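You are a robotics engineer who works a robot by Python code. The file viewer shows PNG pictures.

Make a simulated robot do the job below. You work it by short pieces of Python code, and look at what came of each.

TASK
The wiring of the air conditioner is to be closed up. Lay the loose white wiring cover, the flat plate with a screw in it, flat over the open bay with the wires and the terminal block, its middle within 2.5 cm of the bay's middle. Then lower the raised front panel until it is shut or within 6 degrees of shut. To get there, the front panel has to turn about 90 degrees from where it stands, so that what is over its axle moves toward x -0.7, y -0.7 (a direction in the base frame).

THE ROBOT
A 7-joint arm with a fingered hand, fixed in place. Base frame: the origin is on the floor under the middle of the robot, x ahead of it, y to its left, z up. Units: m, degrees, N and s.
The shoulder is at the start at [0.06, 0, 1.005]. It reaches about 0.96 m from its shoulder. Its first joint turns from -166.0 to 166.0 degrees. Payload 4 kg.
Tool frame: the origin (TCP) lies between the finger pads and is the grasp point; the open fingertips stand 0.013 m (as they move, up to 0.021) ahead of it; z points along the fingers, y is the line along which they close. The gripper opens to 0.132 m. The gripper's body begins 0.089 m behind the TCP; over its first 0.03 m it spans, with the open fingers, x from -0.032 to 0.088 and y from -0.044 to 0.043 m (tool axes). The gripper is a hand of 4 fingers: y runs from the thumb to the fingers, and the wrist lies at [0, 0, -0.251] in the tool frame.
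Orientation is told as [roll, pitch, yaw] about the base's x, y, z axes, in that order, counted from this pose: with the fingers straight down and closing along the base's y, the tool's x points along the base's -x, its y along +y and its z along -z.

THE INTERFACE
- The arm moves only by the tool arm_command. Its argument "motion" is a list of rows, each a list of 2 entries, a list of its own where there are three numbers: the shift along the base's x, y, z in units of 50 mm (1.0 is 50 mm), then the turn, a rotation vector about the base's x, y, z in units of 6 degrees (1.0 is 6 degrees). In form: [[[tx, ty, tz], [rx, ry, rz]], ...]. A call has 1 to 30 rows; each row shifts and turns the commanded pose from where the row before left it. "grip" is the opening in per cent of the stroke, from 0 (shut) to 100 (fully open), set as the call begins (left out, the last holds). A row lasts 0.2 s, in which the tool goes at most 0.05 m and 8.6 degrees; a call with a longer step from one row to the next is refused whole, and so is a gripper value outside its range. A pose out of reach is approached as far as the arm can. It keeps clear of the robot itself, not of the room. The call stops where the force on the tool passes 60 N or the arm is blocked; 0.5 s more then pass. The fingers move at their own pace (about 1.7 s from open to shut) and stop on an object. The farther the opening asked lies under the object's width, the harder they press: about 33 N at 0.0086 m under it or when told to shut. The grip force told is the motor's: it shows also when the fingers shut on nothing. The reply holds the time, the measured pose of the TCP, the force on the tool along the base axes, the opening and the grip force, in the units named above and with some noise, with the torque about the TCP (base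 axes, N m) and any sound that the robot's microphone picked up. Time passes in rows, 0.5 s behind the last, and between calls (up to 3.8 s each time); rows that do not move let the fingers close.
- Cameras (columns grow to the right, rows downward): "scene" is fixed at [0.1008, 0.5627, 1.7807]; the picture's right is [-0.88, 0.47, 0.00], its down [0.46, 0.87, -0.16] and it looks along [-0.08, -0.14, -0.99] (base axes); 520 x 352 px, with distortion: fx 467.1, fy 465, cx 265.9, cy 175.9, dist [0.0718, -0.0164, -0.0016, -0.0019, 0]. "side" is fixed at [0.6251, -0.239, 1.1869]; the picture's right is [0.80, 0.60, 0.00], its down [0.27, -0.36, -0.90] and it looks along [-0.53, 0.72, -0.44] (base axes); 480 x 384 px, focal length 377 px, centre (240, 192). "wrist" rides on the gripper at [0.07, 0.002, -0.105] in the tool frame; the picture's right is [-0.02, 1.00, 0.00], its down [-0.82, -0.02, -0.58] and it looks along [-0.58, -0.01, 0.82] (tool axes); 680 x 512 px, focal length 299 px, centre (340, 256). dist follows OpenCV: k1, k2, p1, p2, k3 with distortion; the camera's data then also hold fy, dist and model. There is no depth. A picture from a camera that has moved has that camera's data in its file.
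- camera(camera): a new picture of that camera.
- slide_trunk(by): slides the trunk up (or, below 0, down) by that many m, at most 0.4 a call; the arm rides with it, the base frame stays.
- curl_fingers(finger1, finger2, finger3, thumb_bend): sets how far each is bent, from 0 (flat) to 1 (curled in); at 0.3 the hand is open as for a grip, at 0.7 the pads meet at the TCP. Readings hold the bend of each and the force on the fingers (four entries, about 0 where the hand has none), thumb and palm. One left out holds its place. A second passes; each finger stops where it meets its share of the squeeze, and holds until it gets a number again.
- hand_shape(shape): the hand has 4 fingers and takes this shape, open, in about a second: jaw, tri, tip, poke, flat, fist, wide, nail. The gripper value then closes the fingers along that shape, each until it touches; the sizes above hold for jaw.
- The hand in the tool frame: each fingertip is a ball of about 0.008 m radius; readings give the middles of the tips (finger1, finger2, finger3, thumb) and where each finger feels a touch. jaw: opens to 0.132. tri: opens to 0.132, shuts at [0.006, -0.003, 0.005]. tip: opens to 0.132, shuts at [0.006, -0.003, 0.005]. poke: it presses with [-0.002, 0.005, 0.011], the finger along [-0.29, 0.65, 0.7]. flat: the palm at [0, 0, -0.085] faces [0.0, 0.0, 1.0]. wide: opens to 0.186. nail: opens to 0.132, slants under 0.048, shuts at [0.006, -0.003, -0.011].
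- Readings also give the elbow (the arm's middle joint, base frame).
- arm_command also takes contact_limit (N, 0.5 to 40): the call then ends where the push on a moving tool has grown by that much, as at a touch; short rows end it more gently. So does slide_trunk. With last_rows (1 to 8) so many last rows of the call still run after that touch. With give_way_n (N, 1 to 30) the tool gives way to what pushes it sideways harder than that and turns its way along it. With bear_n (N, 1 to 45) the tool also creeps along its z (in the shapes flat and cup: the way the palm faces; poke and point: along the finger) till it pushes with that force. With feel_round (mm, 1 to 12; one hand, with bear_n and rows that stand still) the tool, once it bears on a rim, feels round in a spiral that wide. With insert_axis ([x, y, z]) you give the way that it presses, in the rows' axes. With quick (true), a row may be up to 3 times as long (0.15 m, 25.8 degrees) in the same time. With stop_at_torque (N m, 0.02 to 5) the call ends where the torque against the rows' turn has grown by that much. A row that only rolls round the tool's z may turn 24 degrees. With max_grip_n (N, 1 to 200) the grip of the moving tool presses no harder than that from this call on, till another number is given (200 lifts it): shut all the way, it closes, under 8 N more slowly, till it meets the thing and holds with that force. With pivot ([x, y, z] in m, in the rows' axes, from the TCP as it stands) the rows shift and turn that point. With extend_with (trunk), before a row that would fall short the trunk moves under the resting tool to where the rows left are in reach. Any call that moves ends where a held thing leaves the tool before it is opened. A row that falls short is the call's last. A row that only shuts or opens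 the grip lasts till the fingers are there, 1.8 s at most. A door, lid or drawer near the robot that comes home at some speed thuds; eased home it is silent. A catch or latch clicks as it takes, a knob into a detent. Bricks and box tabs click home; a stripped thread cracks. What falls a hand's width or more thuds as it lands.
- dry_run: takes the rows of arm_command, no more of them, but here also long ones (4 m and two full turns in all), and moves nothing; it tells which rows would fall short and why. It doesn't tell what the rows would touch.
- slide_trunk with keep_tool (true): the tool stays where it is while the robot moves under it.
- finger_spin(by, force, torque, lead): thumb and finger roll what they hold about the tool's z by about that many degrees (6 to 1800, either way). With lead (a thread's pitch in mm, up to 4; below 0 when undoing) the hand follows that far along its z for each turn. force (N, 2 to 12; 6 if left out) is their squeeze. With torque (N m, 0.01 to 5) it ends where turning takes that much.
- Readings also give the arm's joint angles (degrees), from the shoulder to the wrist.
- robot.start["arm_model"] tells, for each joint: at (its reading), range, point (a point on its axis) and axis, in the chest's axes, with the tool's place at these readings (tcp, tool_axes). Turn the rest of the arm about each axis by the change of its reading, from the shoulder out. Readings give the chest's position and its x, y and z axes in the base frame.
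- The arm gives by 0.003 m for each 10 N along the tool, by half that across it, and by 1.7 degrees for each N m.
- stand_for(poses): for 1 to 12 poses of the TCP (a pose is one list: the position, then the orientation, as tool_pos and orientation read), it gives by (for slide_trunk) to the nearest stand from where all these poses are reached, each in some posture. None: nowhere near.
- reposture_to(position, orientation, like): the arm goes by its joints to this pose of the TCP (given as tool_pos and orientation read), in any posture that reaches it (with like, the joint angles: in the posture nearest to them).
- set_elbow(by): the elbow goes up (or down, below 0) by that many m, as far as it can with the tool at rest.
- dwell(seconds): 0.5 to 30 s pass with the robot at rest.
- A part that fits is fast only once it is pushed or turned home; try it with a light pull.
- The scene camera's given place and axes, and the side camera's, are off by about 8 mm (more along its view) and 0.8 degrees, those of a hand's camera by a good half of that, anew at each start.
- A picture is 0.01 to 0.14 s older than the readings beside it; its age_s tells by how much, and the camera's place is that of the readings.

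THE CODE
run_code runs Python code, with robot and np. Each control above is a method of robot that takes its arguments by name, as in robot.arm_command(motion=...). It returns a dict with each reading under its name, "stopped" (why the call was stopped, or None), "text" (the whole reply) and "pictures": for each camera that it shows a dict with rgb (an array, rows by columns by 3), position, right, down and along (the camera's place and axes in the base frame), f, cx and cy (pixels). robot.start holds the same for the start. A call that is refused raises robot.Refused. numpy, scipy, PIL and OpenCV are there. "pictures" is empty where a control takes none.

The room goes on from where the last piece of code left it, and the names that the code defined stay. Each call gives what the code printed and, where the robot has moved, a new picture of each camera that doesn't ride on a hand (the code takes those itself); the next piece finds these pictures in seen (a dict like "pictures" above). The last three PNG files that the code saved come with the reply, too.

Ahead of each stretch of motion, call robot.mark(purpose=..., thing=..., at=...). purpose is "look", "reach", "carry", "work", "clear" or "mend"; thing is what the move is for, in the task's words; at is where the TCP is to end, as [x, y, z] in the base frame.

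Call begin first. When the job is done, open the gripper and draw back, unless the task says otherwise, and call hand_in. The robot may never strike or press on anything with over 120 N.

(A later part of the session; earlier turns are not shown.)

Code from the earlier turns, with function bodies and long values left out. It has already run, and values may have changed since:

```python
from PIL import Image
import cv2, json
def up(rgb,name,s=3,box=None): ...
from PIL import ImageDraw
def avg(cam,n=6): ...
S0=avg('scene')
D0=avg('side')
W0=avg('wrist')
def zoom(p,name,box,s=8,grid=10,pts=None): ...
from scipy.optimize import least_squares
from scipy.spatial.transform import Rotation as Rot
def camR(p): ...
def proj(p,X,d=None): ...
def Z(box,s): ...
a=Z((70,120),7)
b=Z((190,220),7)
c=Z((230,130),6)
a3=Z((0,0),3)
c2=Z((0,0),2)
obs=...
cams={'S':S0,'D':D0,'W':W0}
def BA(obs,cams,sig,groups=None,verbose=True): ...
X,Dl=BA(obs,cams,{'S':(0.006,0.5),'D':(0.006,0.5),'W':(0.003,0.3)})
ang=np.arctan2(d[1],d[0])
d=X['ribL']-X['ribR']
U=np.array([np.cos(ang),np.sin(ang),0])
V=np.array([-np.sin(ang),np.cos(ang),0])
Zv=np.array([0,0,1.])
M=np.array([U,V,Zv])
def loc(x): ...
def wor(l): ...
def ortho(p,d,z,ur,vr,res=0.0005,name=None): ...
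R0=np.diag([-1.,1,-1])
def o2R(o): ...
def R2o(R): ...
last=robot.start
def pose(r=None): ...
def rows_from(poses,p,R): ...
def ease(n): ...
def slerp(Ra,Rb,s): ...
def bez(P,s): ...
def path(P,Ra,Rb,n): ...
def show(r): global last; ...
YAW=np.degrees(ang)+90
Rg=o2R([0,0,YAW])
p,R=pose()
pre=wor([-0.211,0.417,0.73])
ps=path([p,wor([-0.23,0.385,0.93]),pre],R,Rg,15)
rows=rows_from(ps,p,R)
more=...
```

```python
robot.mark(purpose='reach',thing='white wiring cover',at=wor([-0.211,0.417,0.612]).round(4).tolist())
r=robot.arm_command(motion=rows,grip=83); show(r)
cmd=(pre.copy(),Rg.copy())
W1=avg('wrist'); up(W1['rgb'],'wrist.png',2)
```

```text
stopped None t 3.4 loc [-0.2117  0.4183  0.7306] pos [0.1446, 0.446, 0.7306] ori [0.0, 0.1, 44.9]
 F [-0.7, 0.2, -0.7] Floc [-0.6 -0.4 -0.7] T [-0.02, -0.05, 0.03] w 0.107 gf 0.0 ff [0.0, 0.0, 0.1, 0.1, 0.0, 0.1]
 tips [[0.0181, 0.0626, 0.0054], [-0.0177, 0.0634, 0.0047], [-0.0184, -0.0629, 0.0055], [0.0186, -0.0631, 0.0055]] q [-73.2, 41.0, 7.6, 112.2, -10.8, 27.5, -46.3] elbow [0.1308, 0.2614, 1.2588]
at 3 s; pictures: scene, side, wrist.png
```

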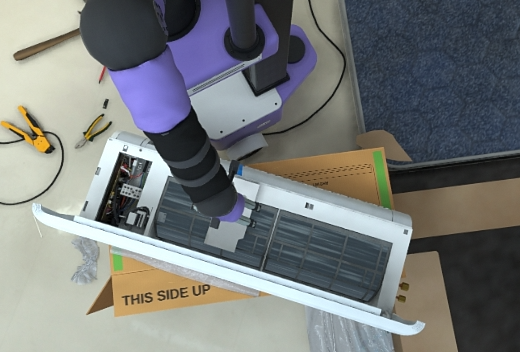

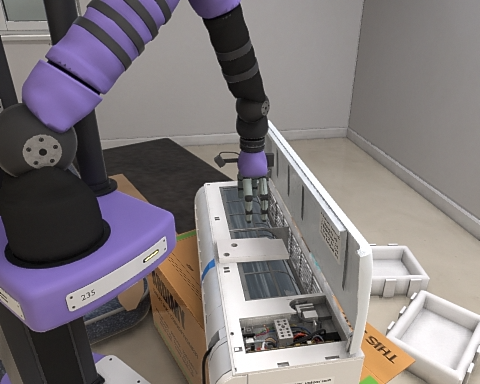

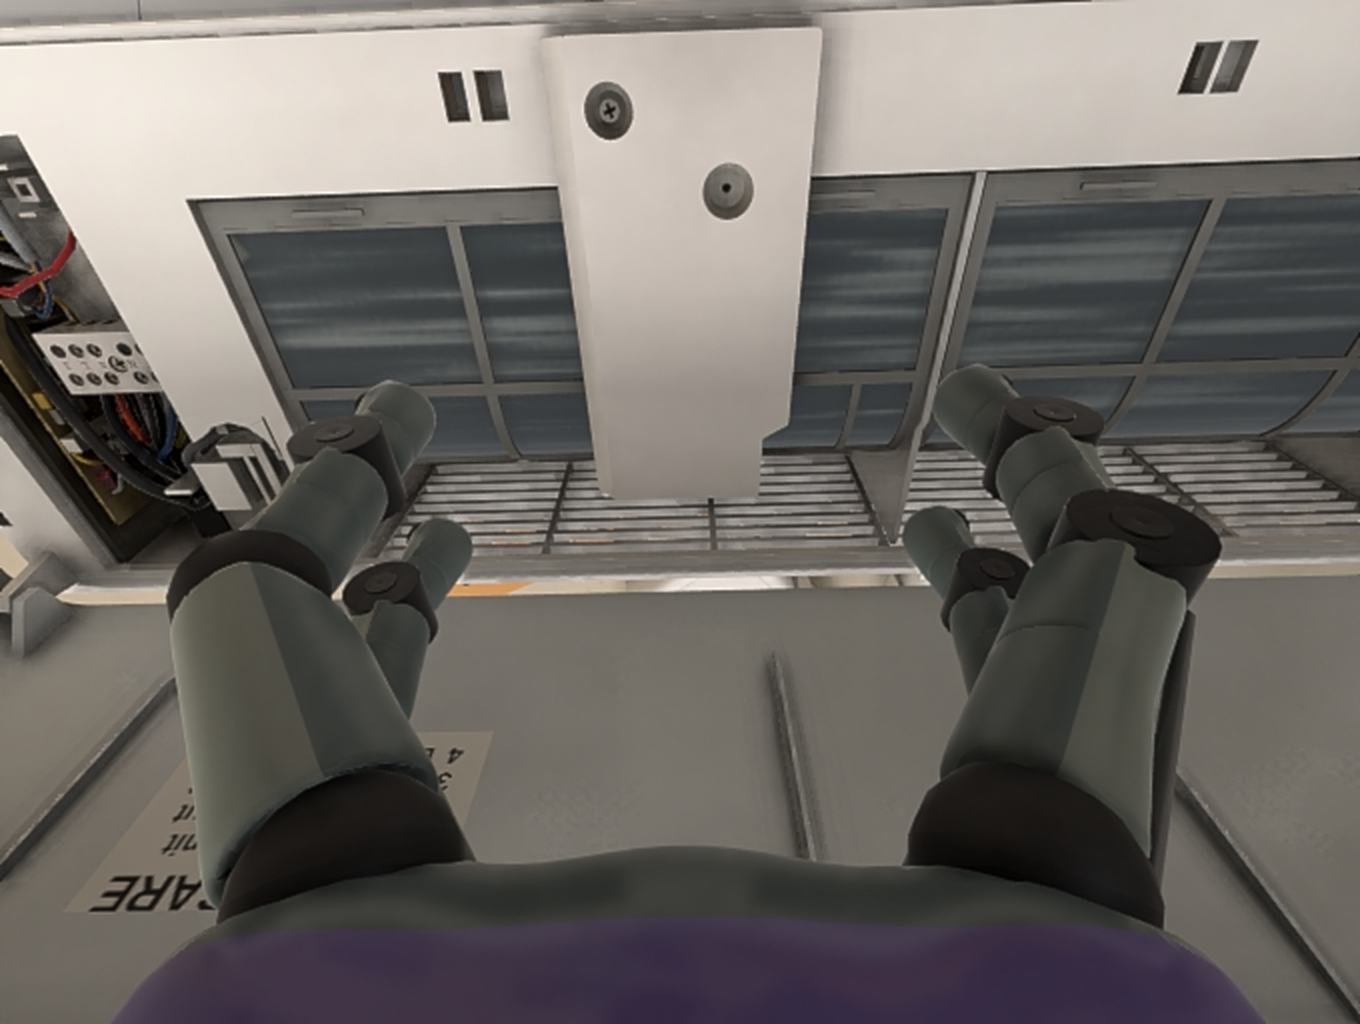

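```python
zoom(W1,'a.png',(200,0,440,130),6)
zoom(W1,'b.png',(260,130,440,280),7)
zoom(D0,'c.png',(205,228,300,272),14)
```

```text
at 3 s; pictures: a.png, b.png, c.png
```

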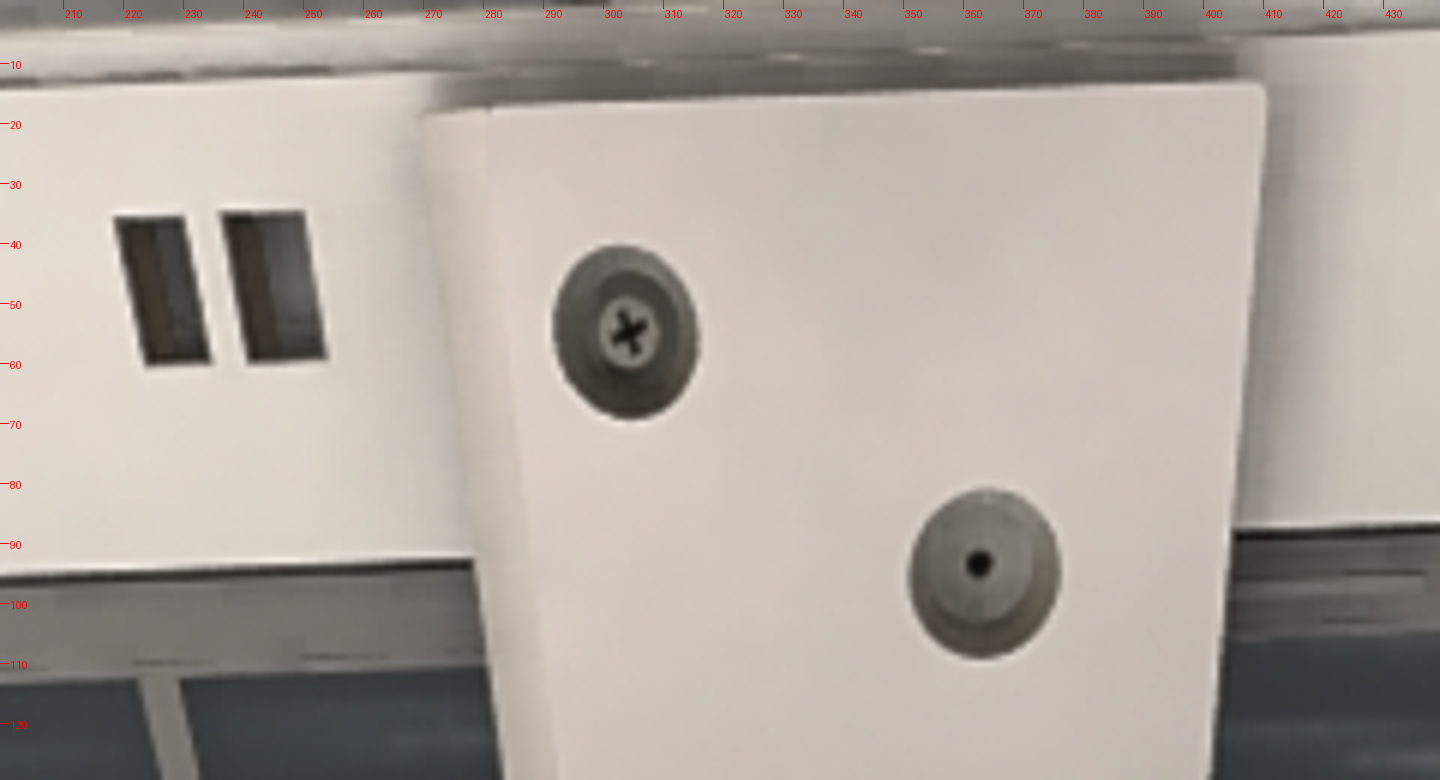

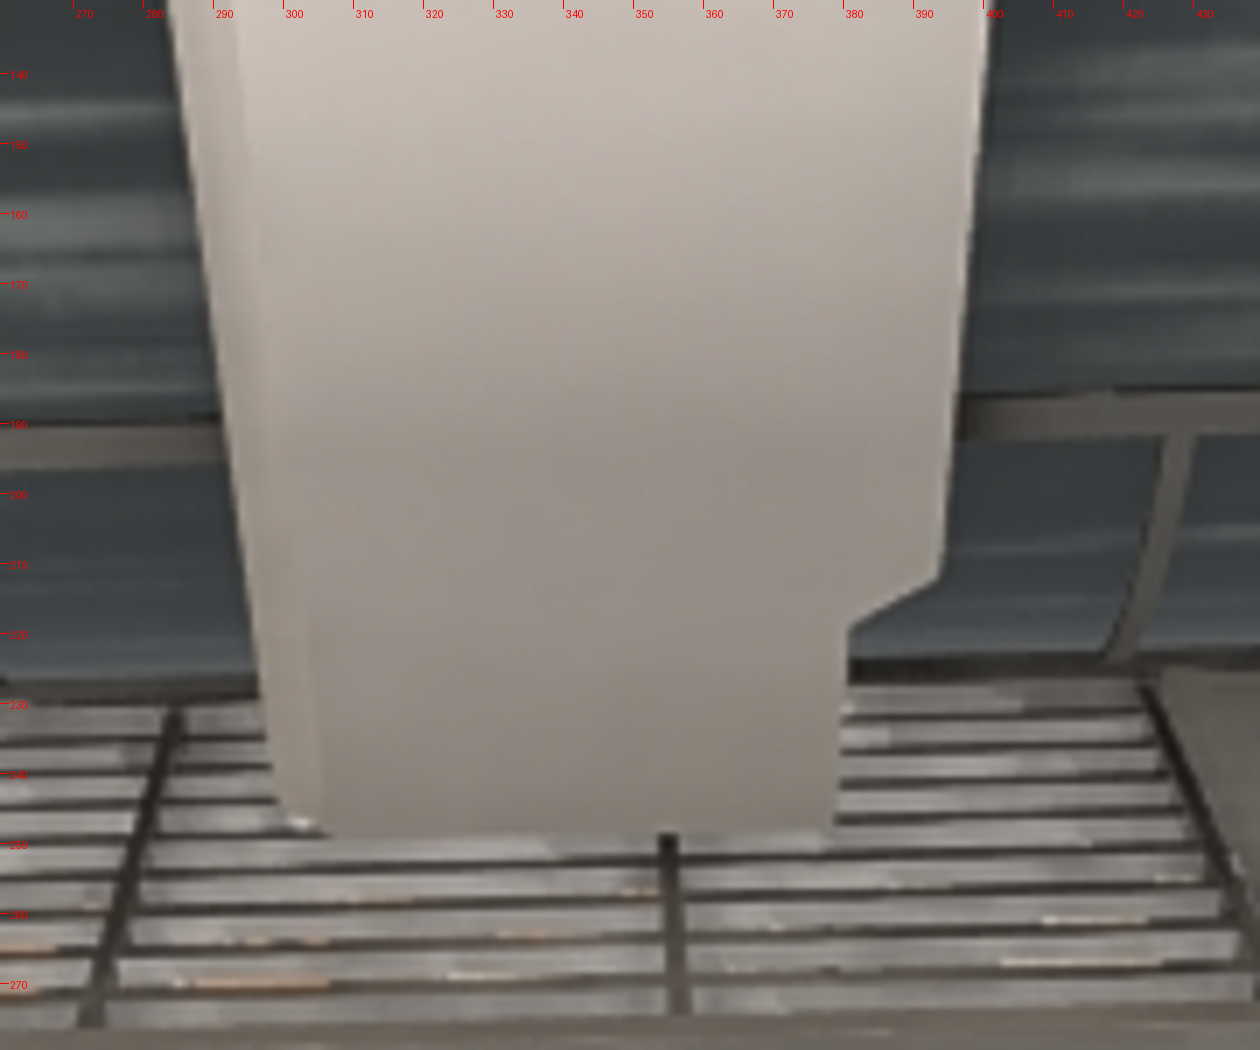

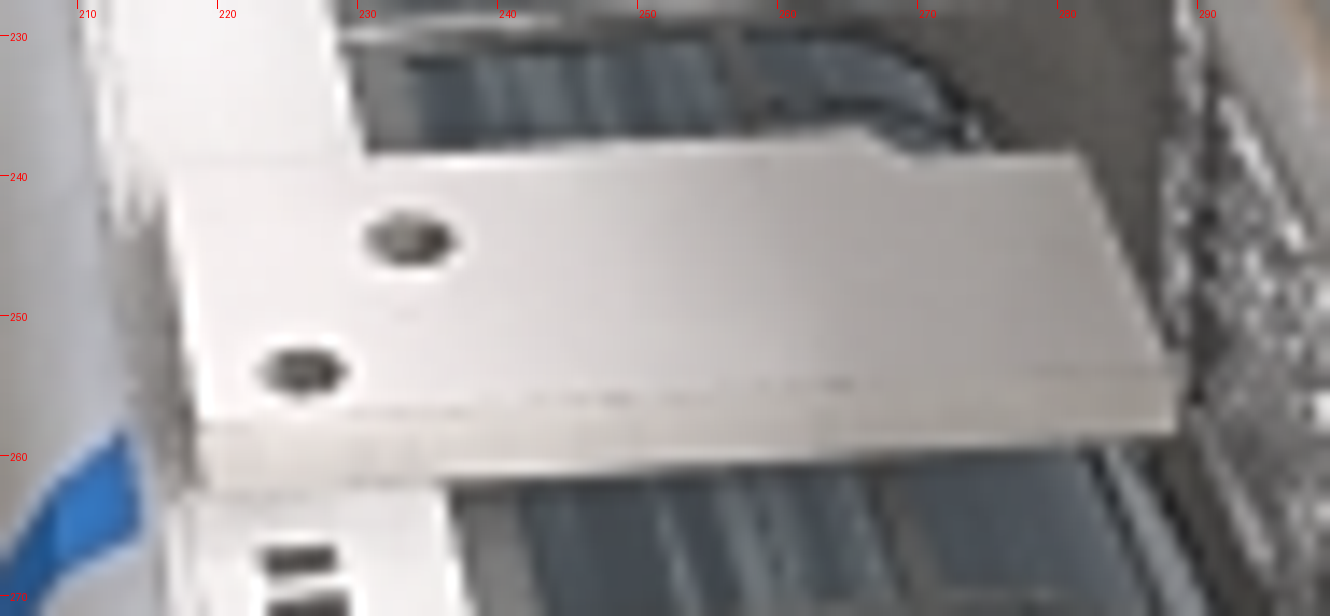

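```python
e=Z((200,0),6); g=Z((260,130),7); h=Z((205,228),14)
obs['s1']['W1']=e(626,332); obs['s2']['W1']=e(985,573)
obs['cNR']['W1']=e(1267,84)
obs['cNL']={'D':h(198,420),'W1':e(490,106)}
obs['cNLb']={'D':h(203,490),'W1':e(421,115)}
obs['cFL']={'D':h(1180,370),'W1':g(325,836)}
obs['cFLb']={'D':h(1178,432),'W1':g(277,803)}
obs['cFR']['W1']=g(835,830); obs['cFR']['D']=h(1078,152)
obs['n1']={'W1':g(940,577),'D':h(862,128),'S':a(1216,828),'W':c(1020,410)}
obs['n2']={'W1':g(848,630),'D':h(915,155),'S':a(1178,842),'W':c(1008,446)}
obs['clip1']['W1']=e(164,290); obs['clip2']['W1']=e(274,287)
obs['clip3']['W1']=c2(1218,67)
obs['fNL']['W1']=c2(187,200)
obs['term']['W1']=c2(119,364)
cams['W1']=W1
def BA2(obs,cams,verbose=True):
    names=list(obs); wr=[k for k in cams if k.startswith('W')]; fx=[k for k in cams if k not in wr]
    def unpack(v):
        D={k:v[6*i:6*i+6] for i,k in enumerate(fx)}; o=6*len(fx); m=v[o:o+6]; o+=6; E={}
        for k in wr:
            R=camR(cams[k]); E[k]=v[o:o+6]; D[k]=np.r_[R.T@m[:3],R.T@m[3:]]+E[k]; o+=6
        return D,m,E,v[o:].reshape(-1,3)
    def res(v):
        D,m,E,Xs=unpack(v); r=[]
        for n,x in zip(names,Xs):
            for k,uv in obs[n].items(): r+=list((proj(cams[k],x,D[k])[0]-uv)/0.5)
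        for k in fx: r+=list(D[k][:3]/0.007)+list(D[k][3:]/np.radians(0.6))
        r+=list(m[:3]/0.003)+list(m[3:]/np.radians(0.35))
        for k in wr: r+=list(E[k][:3]/0.0007)+list(E[k][3:]/np.radians(0.12))
        return np.array(r)
    v0=np.r_[np.zeros(6*len(cams)+6),np.concatenate([X.get(n,np.array([0.2,0.4,0.6])) for n in names])]
    s=least_squares(res,v0,loss='soft_l1'); D,m,E,Xs=unpack(s.x); XX=dict(zip(names,Xs))
    if verbose:
        print('mount',m[:3].round(4),np.degrees(m[3:]).round(2))
        for k in D: print(k,D[k][:3].round(4),np.degrees(D[k][3:]).round(2))
        for n in names: print(n,loc(XX[n]).round(4),{k:(proj(cams[k],XX[n],D[k])[0]-uv).round(1).tolist() for k,uv in obs[n].items()})
    return XX,D,m
X,Dl,mount=BA2(obs,cams)
ortho(W1,Dl['W1'],X['s1'][2],(-0.32,0.14),(0.30,0.58),0.00035,'a.png')
```

```text
mount [ 0.0012 -0.0015 -0.0029] [-0.21  0.05  0.02]
S [0.0093 0.0106 0.0009] [ 0.24 -0.2   0.12]
D [ 0.0026 -0.0033 -0.0105] [-0.06  0.22  0.17]
W [-0.0029  0.0014  0.0014] [ 0.08 -0.24  0.02]
W1 [-0.0031 -0.0012  0.0016] [ 0.17 -0.13  0.  ]
s1 [-0.1901  0.351   0.5959] {'S': [0.3, 0.0], 'D': [-0.1, 0.0], 'W': [0.0, -0.0], 'W1': [-0.1, 0.0]}
s2 [-0.2308  0.3763  0.5955] {'S': [0.2, -0.1], 'D': [-0.1, -0.0], 'W': [0.1, -0.1], 'W1': [-0.1, 0.1]}
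cNR [-0.2595  0.3314  0.597 ] {'S': [0.1, -0.4], 'D': [-0.3, -0.2], 'W': [0.2, -0.2], 'W1': [-0.1, 0.1]}
cNL [-0.1777  0.3307  0.5958] {'D': [0.2, 0.0], 'W1': [0.0, -0.0]}
cFL [-0.1753  0.5142  0.5878] {'D': [-0.5, 0.3], 'W1': [0.0, 0.2]}
cFR [-0.2489  0.5137  0.5895] {'S': [-0.2, 0.0], 'D': [-0.1, 0.1], 'W': [0.2, 0.7], 'W1': [0.1, -0.2]}
bNL [0.1146 0.353  0.5826] {'S': [0.1, 0.1], 'D': [0.1, -0.0], 'W': [-0.3, -0.0]}
bNR [0.0251 0.3521 0.5841] {'S': [-0.2, 0.1], 'D': [-0.1, -0.0], 'W': [0.1, -0.1]}
bFL [0.1107 0.5576 0.5793] {'D': [0.3, -0.2], 'W': [-0.3, -0.4]}
bFR [-0.0142  0.5566  0.584 ] {'D': [-0.1, 0.0], 'W': [0.1, 0.1]}
fNL [-0.0254  0.3748  0.5837] {'S': [-0.2, -0.1], 'D': [0.2, -0.1], 'W': [-0.2, 0.1], 'W1': [0.1, -0.1]}
hole [0.0641 0.3324 0.5843] {'S': [-0.0, 0.1], 'D': [-0.1, 0.0], 'W': [0.0, 0.1]}
slot1 [0.1495 0.4166 0.5836] {'S': [-0.0, 0.0], 'D': [-0.1, 0.0], 'W': [0.2, 0.1]}
slot2 [0.1487 0.511  0.5833] {'S': [-0.2, 0.1], 'D': [-0.1, -0.0], 'W': [0.0, -0.1]}
clip1 [-0.1355  0.3456  0.5841] {'S': [0.1, -0.1], 'D': [0.2, 0.0], 'W': [0.1, 0.1], 'W1': [-0.0, -0.0]}
clip2 [-0.1485  0.3457  0.5844] {'S': [0.3, -0.0], 'D': [0.2, 0.0], 'W': [0.0, -0.0], 'W1': [-0.1, -0.0]}
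clip3 [-0.3972  0.345   0.5854] {'S': [0.0, 0.2], 'D': [-0.1, -0.2], 'W': [-0.3, -0.1], 'W1': [-0.0, 0.1]}
fNR [-0.6228  0.3745  0.5839] {'S': [-0.0, 0.0], 'D': [-0.0, -0.0]}
sqR [-0.648   0.3367  0.5856] {'S': [0.0, -0.0], 'D': [0.1, 0.0]}
ribL [0.0714 0.5325 0.8113] {'S': [-0.2, -0.2], 'D': [0.2, -0.3], 'W': [0.0, -0.7]}
ribR [-0.5779  0.5294  0.8149] {'S': [0.0, 0.0], 'D': [0.4, -0.4], 'W': [-0.1, -0.1]}
tipL [0.1471 0.5327 0.8221] {'S': [0.3, 0.4], 'D': [-0.2, 0.3], 'W': [-0.2, 2.3]}
tipR [-0.6589  0.5293  0.8211] {'S': [-0.1, 0.2], 'D': [-1.0, -0.0]}
term [0.0497 0.4424 0.572 ] {'S': [0.1, 0.2], 'D': [0.0, 0.1], 'W': [0.9, -0.2], 'W1': [-0.2, -0.1]}
cNLb [-0.1686  0.3307  0.5867] {'D': [0.3, 0.0], 'W1': [0.0, -0.1]}
cFLb [-0.1675  0.5132  0.58  ] {'D': [-0.1, 0.1], 'W1': [0.0, 0.0]}
n1 [-0.2607  0.473   0.5913] {'W1': [0.3, -0.1], 'D': [0.2, 0.2], 'S': [-0.2, -0.1], 'W': [-0.1, 0.4]}
n2 [-0.249   0.4808  0.591 ] {'W1': [0.2, 0.0], 'D': [0.1, 0.4], 'S': [-0.1, -0.5], 'W': [0.1, 0.2]}
at 3 s; pictures: a.png
```

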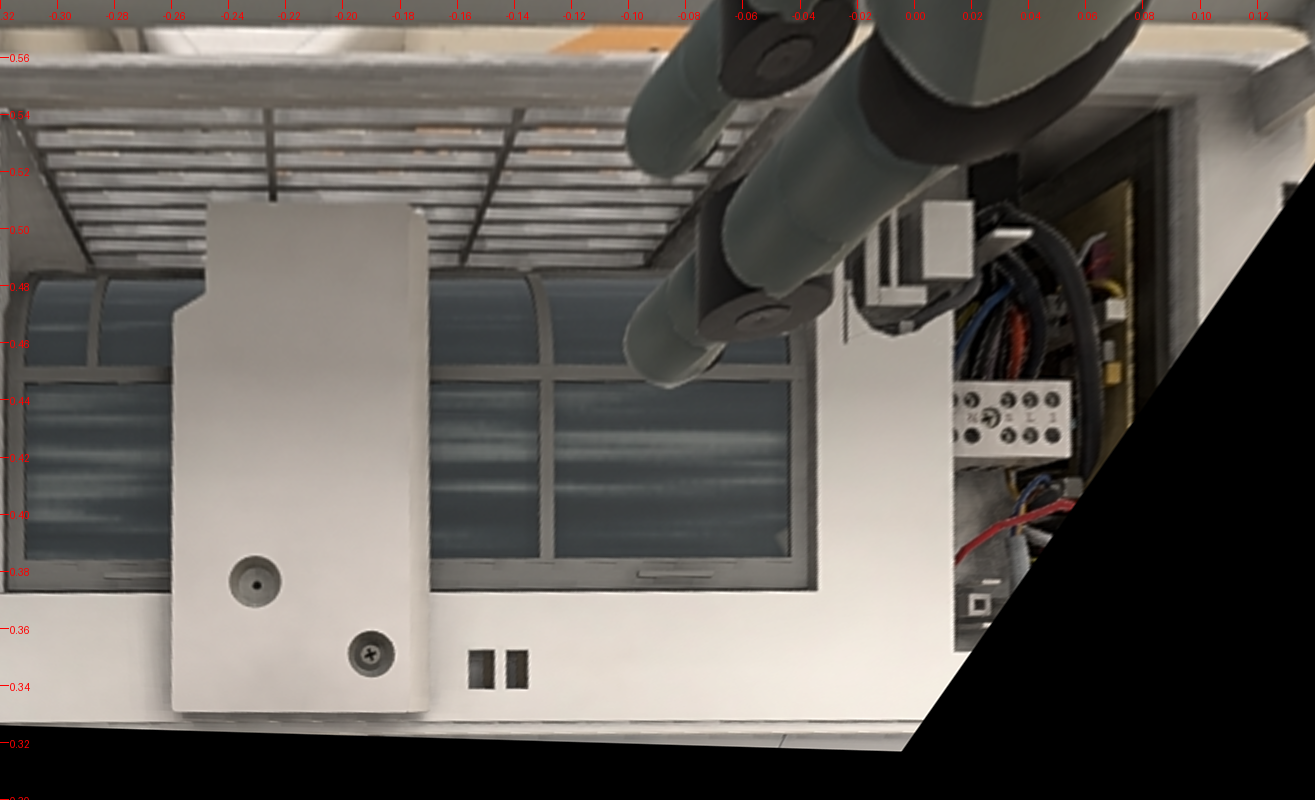

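```python
robot.mark(purpose='reach',thing='white wiring cover',at=wor([-0.214,0.420,0.595]).round(4).tolist())
p,R=cmd
tgt=wor([-0.2137,0.419,0.606])
ps=path([p,wor([-0.2137,0.419,0.68]),tgt],R,Rg,7)
r=robot.arm_command(motion=rows_from(ps,p,R)); show(r)
cmd=(tgt,Rg)
rows=[[[0,0,-0.002/0.05],[0,0,0]]]*10+[[[0,0,0.001/0.05],[0,0,0]]]
r=robot.arm_command(motion=rows,contact_limit=2.5,last_rows=1); show(r); print(r['text'])
W2=avg('wrist'); up(W2['rgb'],'wrist.png',2)
D2=avg('side'); zoom(D2,'b.png',(195,190,315,290),10)
```

```text
stopped None t 5.5 loc [-0.212   0.4205  0.6076] pos [0.146, 0.4477, 0.6076] ori [0.0, 0.0, 45.1]
 F [0.1, -0.3, -0.6] Floc [ 0.3 -0.1 -0.6] T [0.02, 0.01, 0.0] w 0.107 gf 0.0 ff [0.1, 0.1, 0.0, 0.0, 0.0, 0.1]
 tips [[0.0181, 0.0626, 0.0054], [-0.0177, 0.0634, 0.0047], [-0.0184, -0.0629, 0.0055], [0.0186, -0.0631, 0.0055]] q [-75.7, 58.2, 4.4, 106.7, -13.7, 15.6, -44.0] elbow [0.1365, 0.3245, 1.1669]
stopped None t 7.5 loc [-0.2134  0.4195  0.6007] pos [0.1442, 0.448, 0.6007] ori [-0.1, 0.0, 45.2]
 F [-0.2, 0.0, 0.6] Floc [-0.1 -0.1  0.6] T [-0.03, 0.01, -0.02] w 0.107 gf 0.1 ff [0.1, 0.0, 0.0, 0.0, 0.0, 0.1]
 tips [[0.0181, 0.0626, 0.0054], [-0.0177, 0.0634, 0.0047], [-0.0184, -0.0629, 0.0055], [0.0186, -0.0631, 0.0055]] q [-76.1, 59.3, 4.2, 106.1, -13.8, 15.1, -43.7] elbow [0.1372, 0.3296, 1.1603]
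time_s: 7.5
tool_pos: [0.1442, 0.448, 0.6007]
orientation: [-0.1, 0.0, 45.2]
wrist_force: [-0.2, 0.0, 0.6]
torque: [-0.03, 0.01, -0.02]
width: 0.107
gripper_force: 0.1
shape: jaw
bend: [0.37, 0.37, 0.37, 0.38]
finger forces: [0.1, 0.0, 0.0, 0.0, 0.0, 0.1]
fingertips: [[0.0181, 0.0626, 0.0054], [-0.0177, 0.0634, 0.0047], [-0.0184, -0.0629, 0.0055], [0.0186, -0.0631, 0.0055]]
joint angles: [-76.1, 59.3, 4.2, 106.1, -13.8, 15.1, -43.7]
elbow: [0.1372, 0.3296, 1.1603]
joints allow a turn about the tool's z of: [240.0, -170.0]
a touch in row 6; it went on from row 11
trunk travel left (down, up): [-0.45, 0.14]
chest position: [-0.0001, 0.0007, 1.0052]
chest axes: [[1.0, 0.0, -0.0002], [0.0, 1.0, -0.0001], [0.0002, 0.0001, 1.0]]
at 8 s; pictures: scene, side, wrist.png, b.png
```

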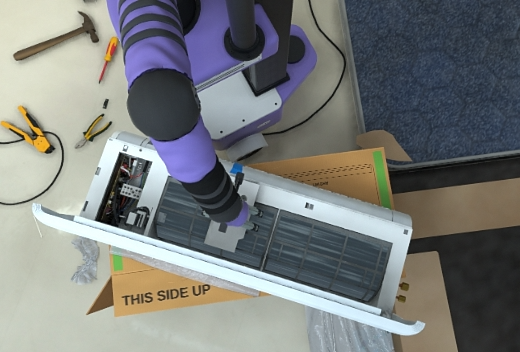

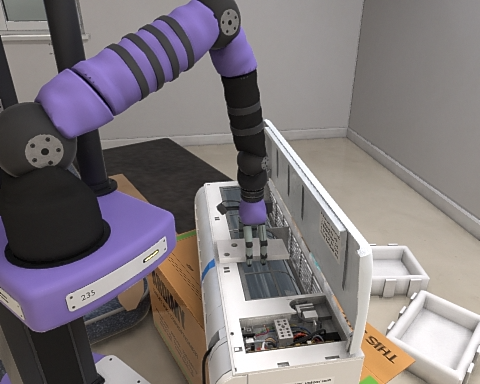

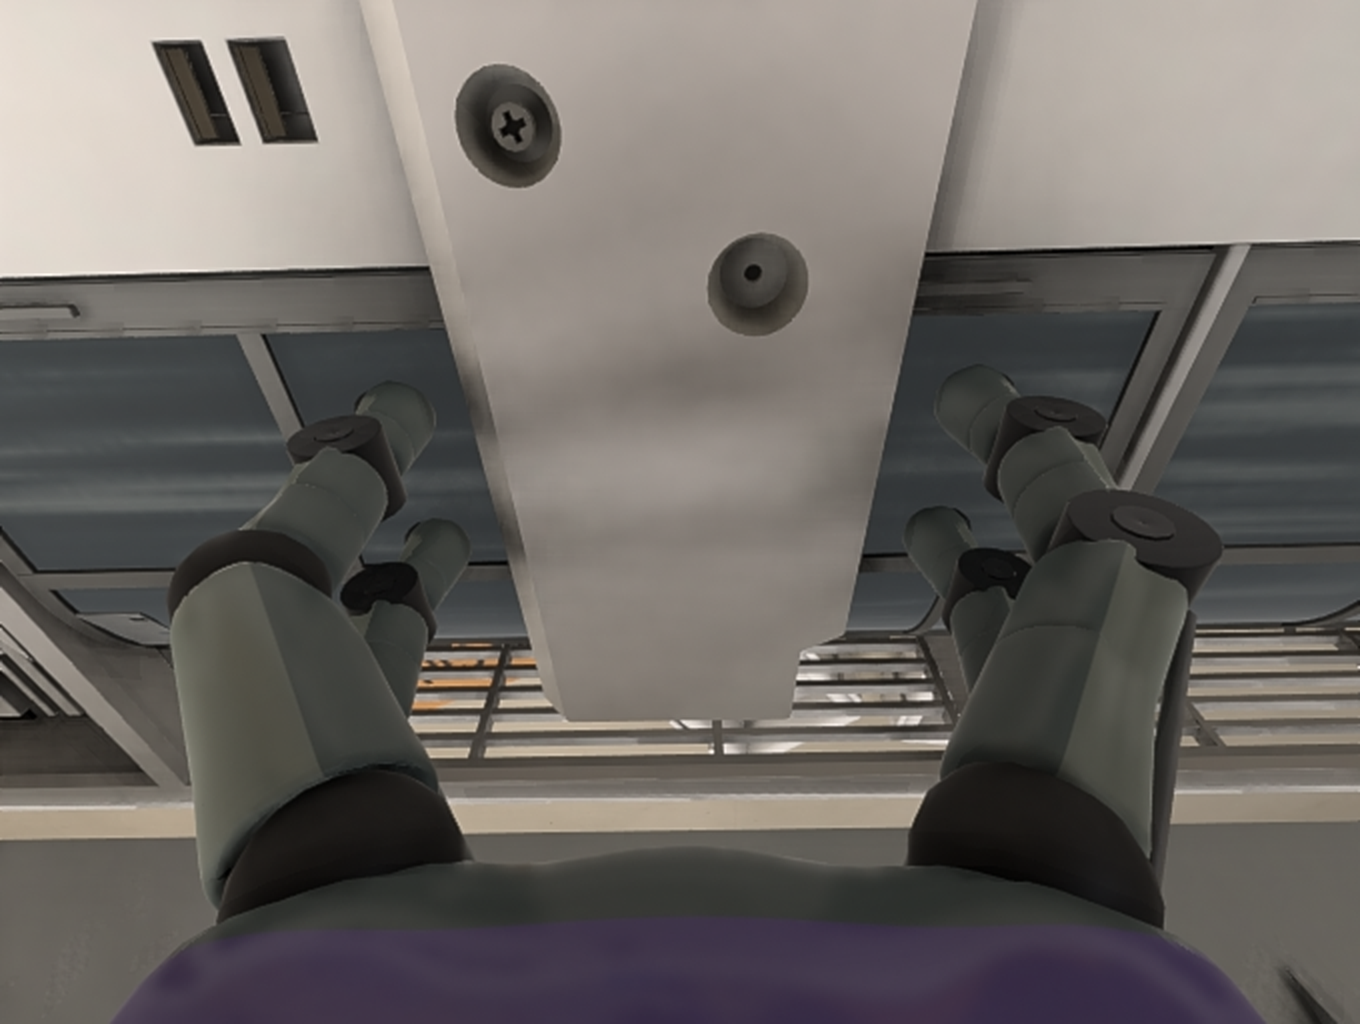

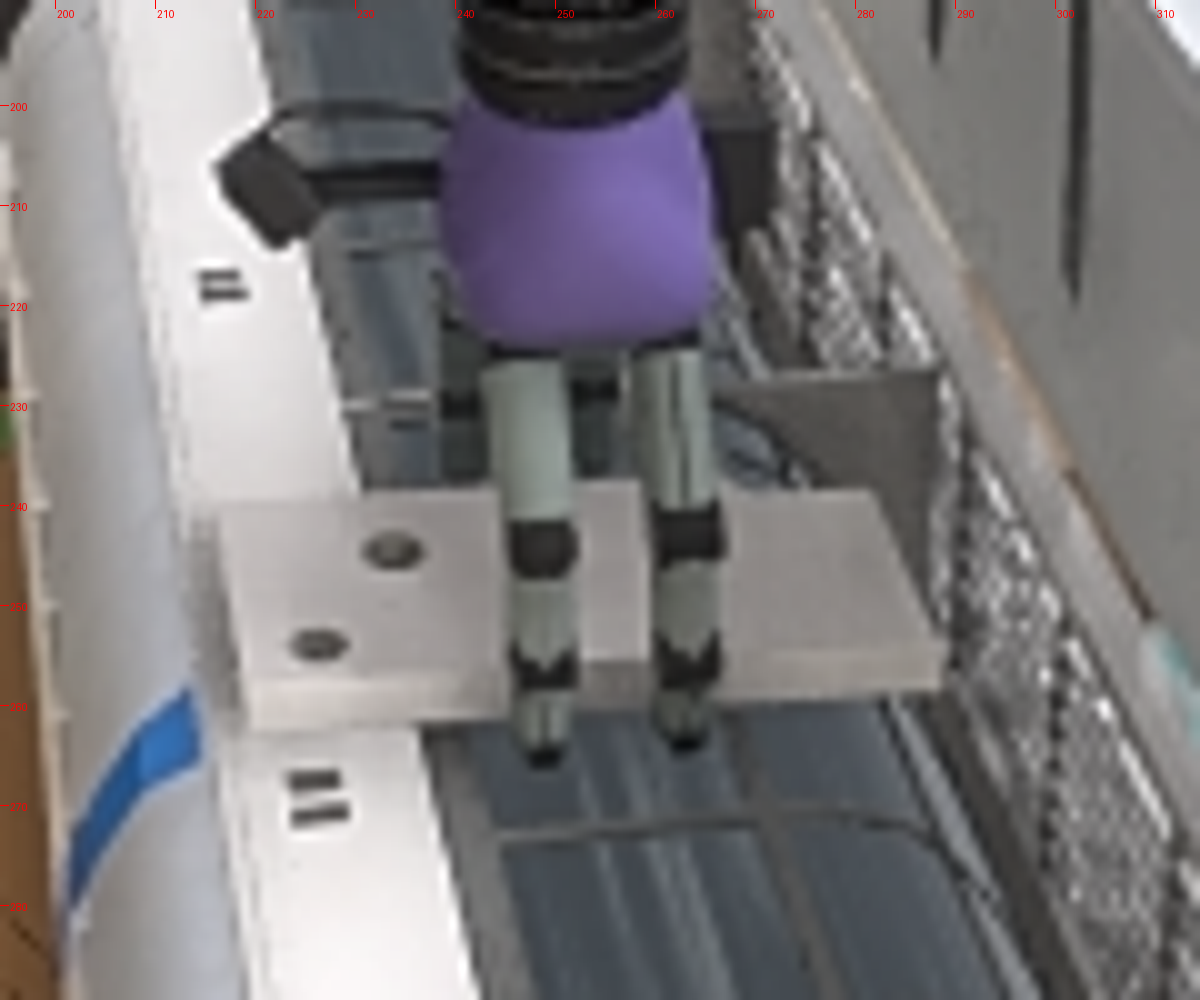

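```python
cams['W2']=W2
obs['s1']['W2']=c2(508,126); obs['s2']['W2']=c2(758,284)
obs['cFL']['W2']=c2(566,721); obs['cFR']['W2']=c2(789,719); obs['cFLb']['W2']=c2(545,693)
obs['n1']['W2']=c2(845,636); obs['n2']['W2']=c2(800,651)
obs['k1']={'W1':e(114,216),'W2':c2(152,41)}
obs['k2']={'W1':e(329,360),'W2':c2(318,142)}
obs['k3']={'W1':e(144,366),'W2':c2(195,145)}
obs['k4']={'W1':e(304,210),'W2':c2(284,37)}
obs['fx']={'W1':c2(489,388),'S':a(872,676),'W':c(716,610)}
obs['div']={'W1':c2(979,172),'W2':c2(1240,244)}
X,Dl,mount=BA2(obs,cams)
zoom(W2,'a.png',(160,160,340,380),6); zoom(W2,'b.png',(380,160,560,380),6)
r=robot.camera(camera='side')
```

```text
mount [ 0.0011 -0.0013 -0.0027] [-0.14  0.05  0.02]
S [0.0099 0.0107 0.0008] [ 0.22 -0.15  0.13]
D [ 0.0031 -0.0043 -0.0111] [-0.05  0.27  0.16]
W [-0.0027  0.0012  0.0014] [ 0.07 -0.17  0.02]
W1 [-0.003  -0.0012  0.0014] [ 0.1  -0.03  0.02]
W2 [-0.0024 -0.001   0.0016] [ 0.15 -0.1  -0.01]
s1 [-0.1902  0.3505  0.5955] {'S': [0.3, 0.1], 'D': [-0.1, -0.0], 'W': [0.0, 0.0], 'W1': [-0.1, 0.1], 'W2': [0.0, -0.0]}
s2 [-0.231   0.3758  0.595 ] {'S': [0.3, -0.1], 'D': [-0.1, -0.0], 'W': [0.1, -0.1], 'W1': [-0.1, 0.0], 'W2': [-0.0, 0.0]}
cNR [-0.2597  0.3309  0.5967] {'S': [0.2, -0.4], 'D': [-0.3, -0.2], 'W': [0.2, -0.2], 'W1': [-0.1, 0.1]}
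cNL [-0.1777  0.3302  0.5953] {'D': [0.2, 0.0], 'W1': [0.0, -0.0]}
cFL [-0.1759  0.5139  0.5879] {'D': [-0.5, -0.1], 'W1': [0.5, 0.7], 'W2': [-0.3, -0.2]}
cFR [-0.2488  0.5133  0.589 ] {'S': [-0.3, -0.0], 'D': [-0.1, 0.1], 'W': [0.1, 0.8], 'W1': [-0.1, -0.1], 'W2': [0.2, -0.0]}
bNL [0.1148 0.3524 0.5818] {'S': [0.1, 0.1], 'D': [0.1, -0.0], 'W': [-0.3, -0.0]}
bNR [0.0252 0.3516 0.5834] {'S': [-0.2, 0.1], 'D': [-0.1, -0.0], 'W': [0.1, -0.0]}
bFL [0.1108 0.5573 0.5783] {'D': [0.3, -0.1], 'W': [-0.3, -0.3]}
bFR [-0.0142  0.5563  0.5831] {'D': [-0.1, 0.1], 'W': [0.1, 0.1]}
fNL [-0.0253  0.3743  0.5831] {'S': [-0.3, -0.1], 'D': [0.2, -0.2], 'W': [-0.2, 0.1], 'W1': [0.1, -0.1]}
hole [0.0642 0.3318 0.5836] {'S': [0.0, 0.1], 'D': [-0.1, 0.0], 'W': [0.0, 0.1]}
slot1 [0.1497 0.4161 0.5828] {'S': [-0.0, 0.0], 'D': [-0.1, 0.0], 'W': [0.1, 0.1]}
slot2 [0.1489 0.5107 0.5823] {'S': [-0.2, 0.2], 'D': [-0.2, -0.0], 'W': [0.0, -0.1]}
clip1 [-0.1355  0.3451  0.5835] {'S': [0.2, -0.1], 'D': [0.2, 0.1], 'W': [0.1, 0.1], 'W1': [-0.0, -0.0]}
clip2 [-0.1485  0.3452  0.5839] {'S': [0.3, -0.0], 'D': [0.2, 0.0], 'W': [0.0, -0.0], 'W1': [-0.1, -0.0]}
clip3 [-0.3973  0.3444  0.5853] {'S': [0.1, 0.2], 'D': [-0.2, -0.3], 'W': [-0.3, -0.1], 'W1': [-0.0, 0.1]}
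fNR [-0.6228  0.374   0.5839] {'S': [-0.0, 0.0], 'D': [-0.1, -0.0]}
sqR [-0.6481  0.3362  0.5857] {'S': [0.0, -0.0], 'D': [0.1, 0.0]}
ribL [0.0716 0.5323 0.8106] {'S': [-0.2, -0.2], 'D': [0.2, -0.3], 'W': [0.0, -0.6]}
ribR [-0.5778  0.529   0.8148] {'S': [0.0, -0.0], 'D': [0.4, -0.4], 'W': [-0.1, -0.1]}
tipL [0.1473 0.5325 0.8214] {'S': [0.3, 0.5], 'D': [-0.2, 0.3], 'W': [-0.2, 2.4]}
tipR [-0.6588  0.529   0.8212] {'S': [-0.1, 0.2], 'D': [-1.0, -0.0]}
term [0.0498 0.442  0.5713] {'S': [0.1, 0.2], 'D': [0.0, 0.1], 'W': [0.9, -0.2], 'W1': [-0.2, -0.1]}
cNLb [-0.1687  0.3302  0.5862] {'D': [0.3, 0.0], 'W1': [0.0, -0.1]}
cFLb [-0.1674  0.5133  0.5775] {'D': [0.1, 0.7], 'W1': [0.0, -0.4], 'W2': [0.1, 0.3]}
n1 [-0.2606  0.4723  0.5915] {'W1': [0.2, 0.1], 'D': [0.2, 0.0], 'S': [-0.2, -0.2], 'W': [-0.1, 0.5], 'W2': [0.1, -0.1]}
n2 [-0.2492  0.4807  0.5894] {'W1': [0.1, -0.1], 'D': [0.1, 0.7], 'S': [-0.1, -0.3], 'W': [0.1, 0.1], 'W2': [0.0, 0.1]}
k1 [-0.1318  0.338   0.5844] {'W1': [0.0, -0.0], 'W2': [-0.0, 0.0]}
k2 [-0.1537  0.3525  0.5847] {'W1': [0.0, 0.1], 'W2': [-0.0, -0.1]}
k3 [-0.1315  0.3525  0.5841] {'W1': [0.0, 0.1], 'W2': [-0.0, -0.0]}
k4 [-0.1537  0.3381  0.5849] {'W1': [0.0, -0.1], 'W2': [-0.0, 0.1]}
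fx [-0.1226  0.4557  0.5789] {'W1': [0.0, 0.1], 'S': [-0.3, -0.3], 'W': [0.2, -0.2]}
div [-0.3247  0.3733  0.5843] {'W1': [0.1, -0.3], 'W2': [-0.0, 0.1]}
at 8 s; pictures: a.png, b.png
```

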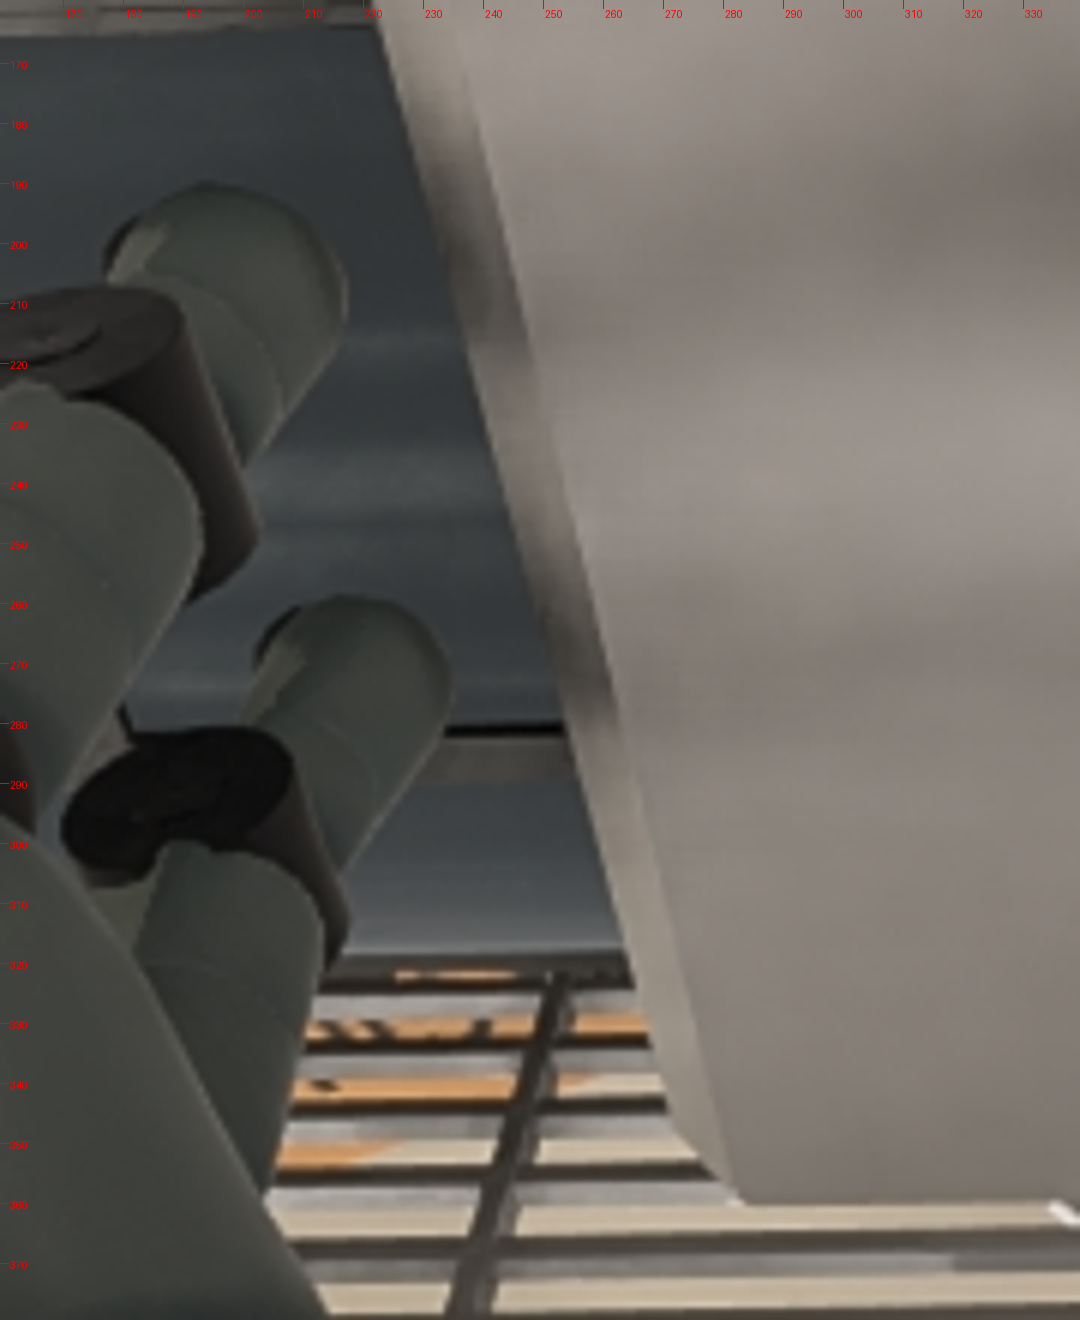

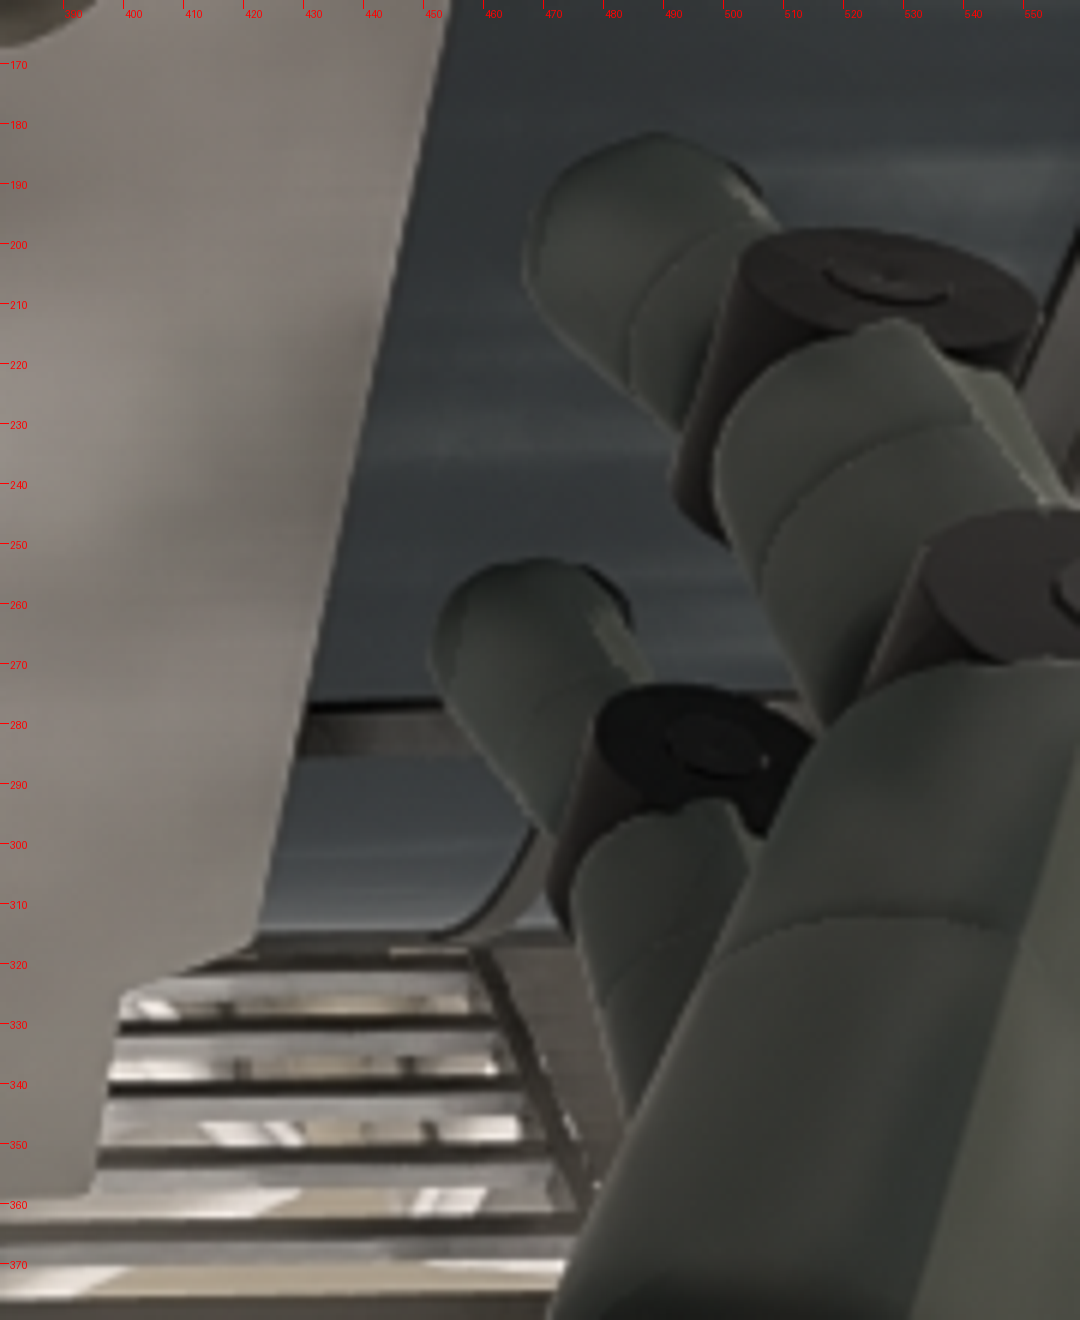

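```python
p,R=pose(); tips=np.array(last['fingertips']); TW=p+tips@R.T
for nm,d in (('nom',None),('est',Dl['W2'])):
    q=proj(W2,TW,d); dist=np.linalg.norm(TW-(W2['position']+(d[:3] if d is not None else 0)),axis=1)
    print(nm,q.round(1).tolist(),(299*0.008/dist).round(1))
def sphere_outline(pc,d,cn,rad=0.008):
    c0=np.array(pc['position'])+(d[:3] if d is not None else 0); n=cn-c0; L=np.linalg.norm(n); n/=L
    a_=np.cross(n,[0,0,1.]); a_/=np.linalg.norm(a_); b_=np.cross(n,a_); t=np.linspace(0,2*np.pi,60)
    rr=rad*np.sqrt(1-(rad/L)**2); cc=cn-n*rad*rad/L
    return proj(pc,cc+rr*(np.outer(np.cos(t),a_)+np.outer(np.sin(t),b_)),d)
def overlay(pc,name,box,s,curves,gain=1.0):
    im=Image.fromarray(np.clip(pc['rgb'].astype(float)*gain,0,255).astype(np.uint8)).crop(box); im=im.resize((im.width*s,im.height*s),Image.BICUBIC); dr=ImageDraw.Draw(im)
    for q,col in curves: dr.line([((x-box[0]+.5)*s,(y-box[1]+.5)*s) for x,y in q],fill=col)
    im.save(name)
cv=[(sphere_outline(W2,None,t),(255,0,0)) for t in TW]+[(sphere_outline(W2,Dl['W2'],t),(0,255,0)) for t in TW]
overlay(W2,'a.png',(160,170,260,310),8,cv,2); overlay(W2,'b.png',(430,170,530,310),8,cv,2)
overlay(D2,'c.png',(225,220,285,280),16,[(sphere_outline(D2,Dl['D'],t),(0,255,0)) for t in TW])
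```

```text
nom [[490.7, 200.6], [472.7, 271.6], [206.4, 276.8], [180.4, 206.3]] [17.5 15.5 15.2 17.1]
est [[484.9, 203.4], [468.0, 272.5], [206.8, 277.8], [181.3, 209.0]] [17.3 15.3 15.  16.8]
at 8 s; pictures: a.png, b.png, c.png
```

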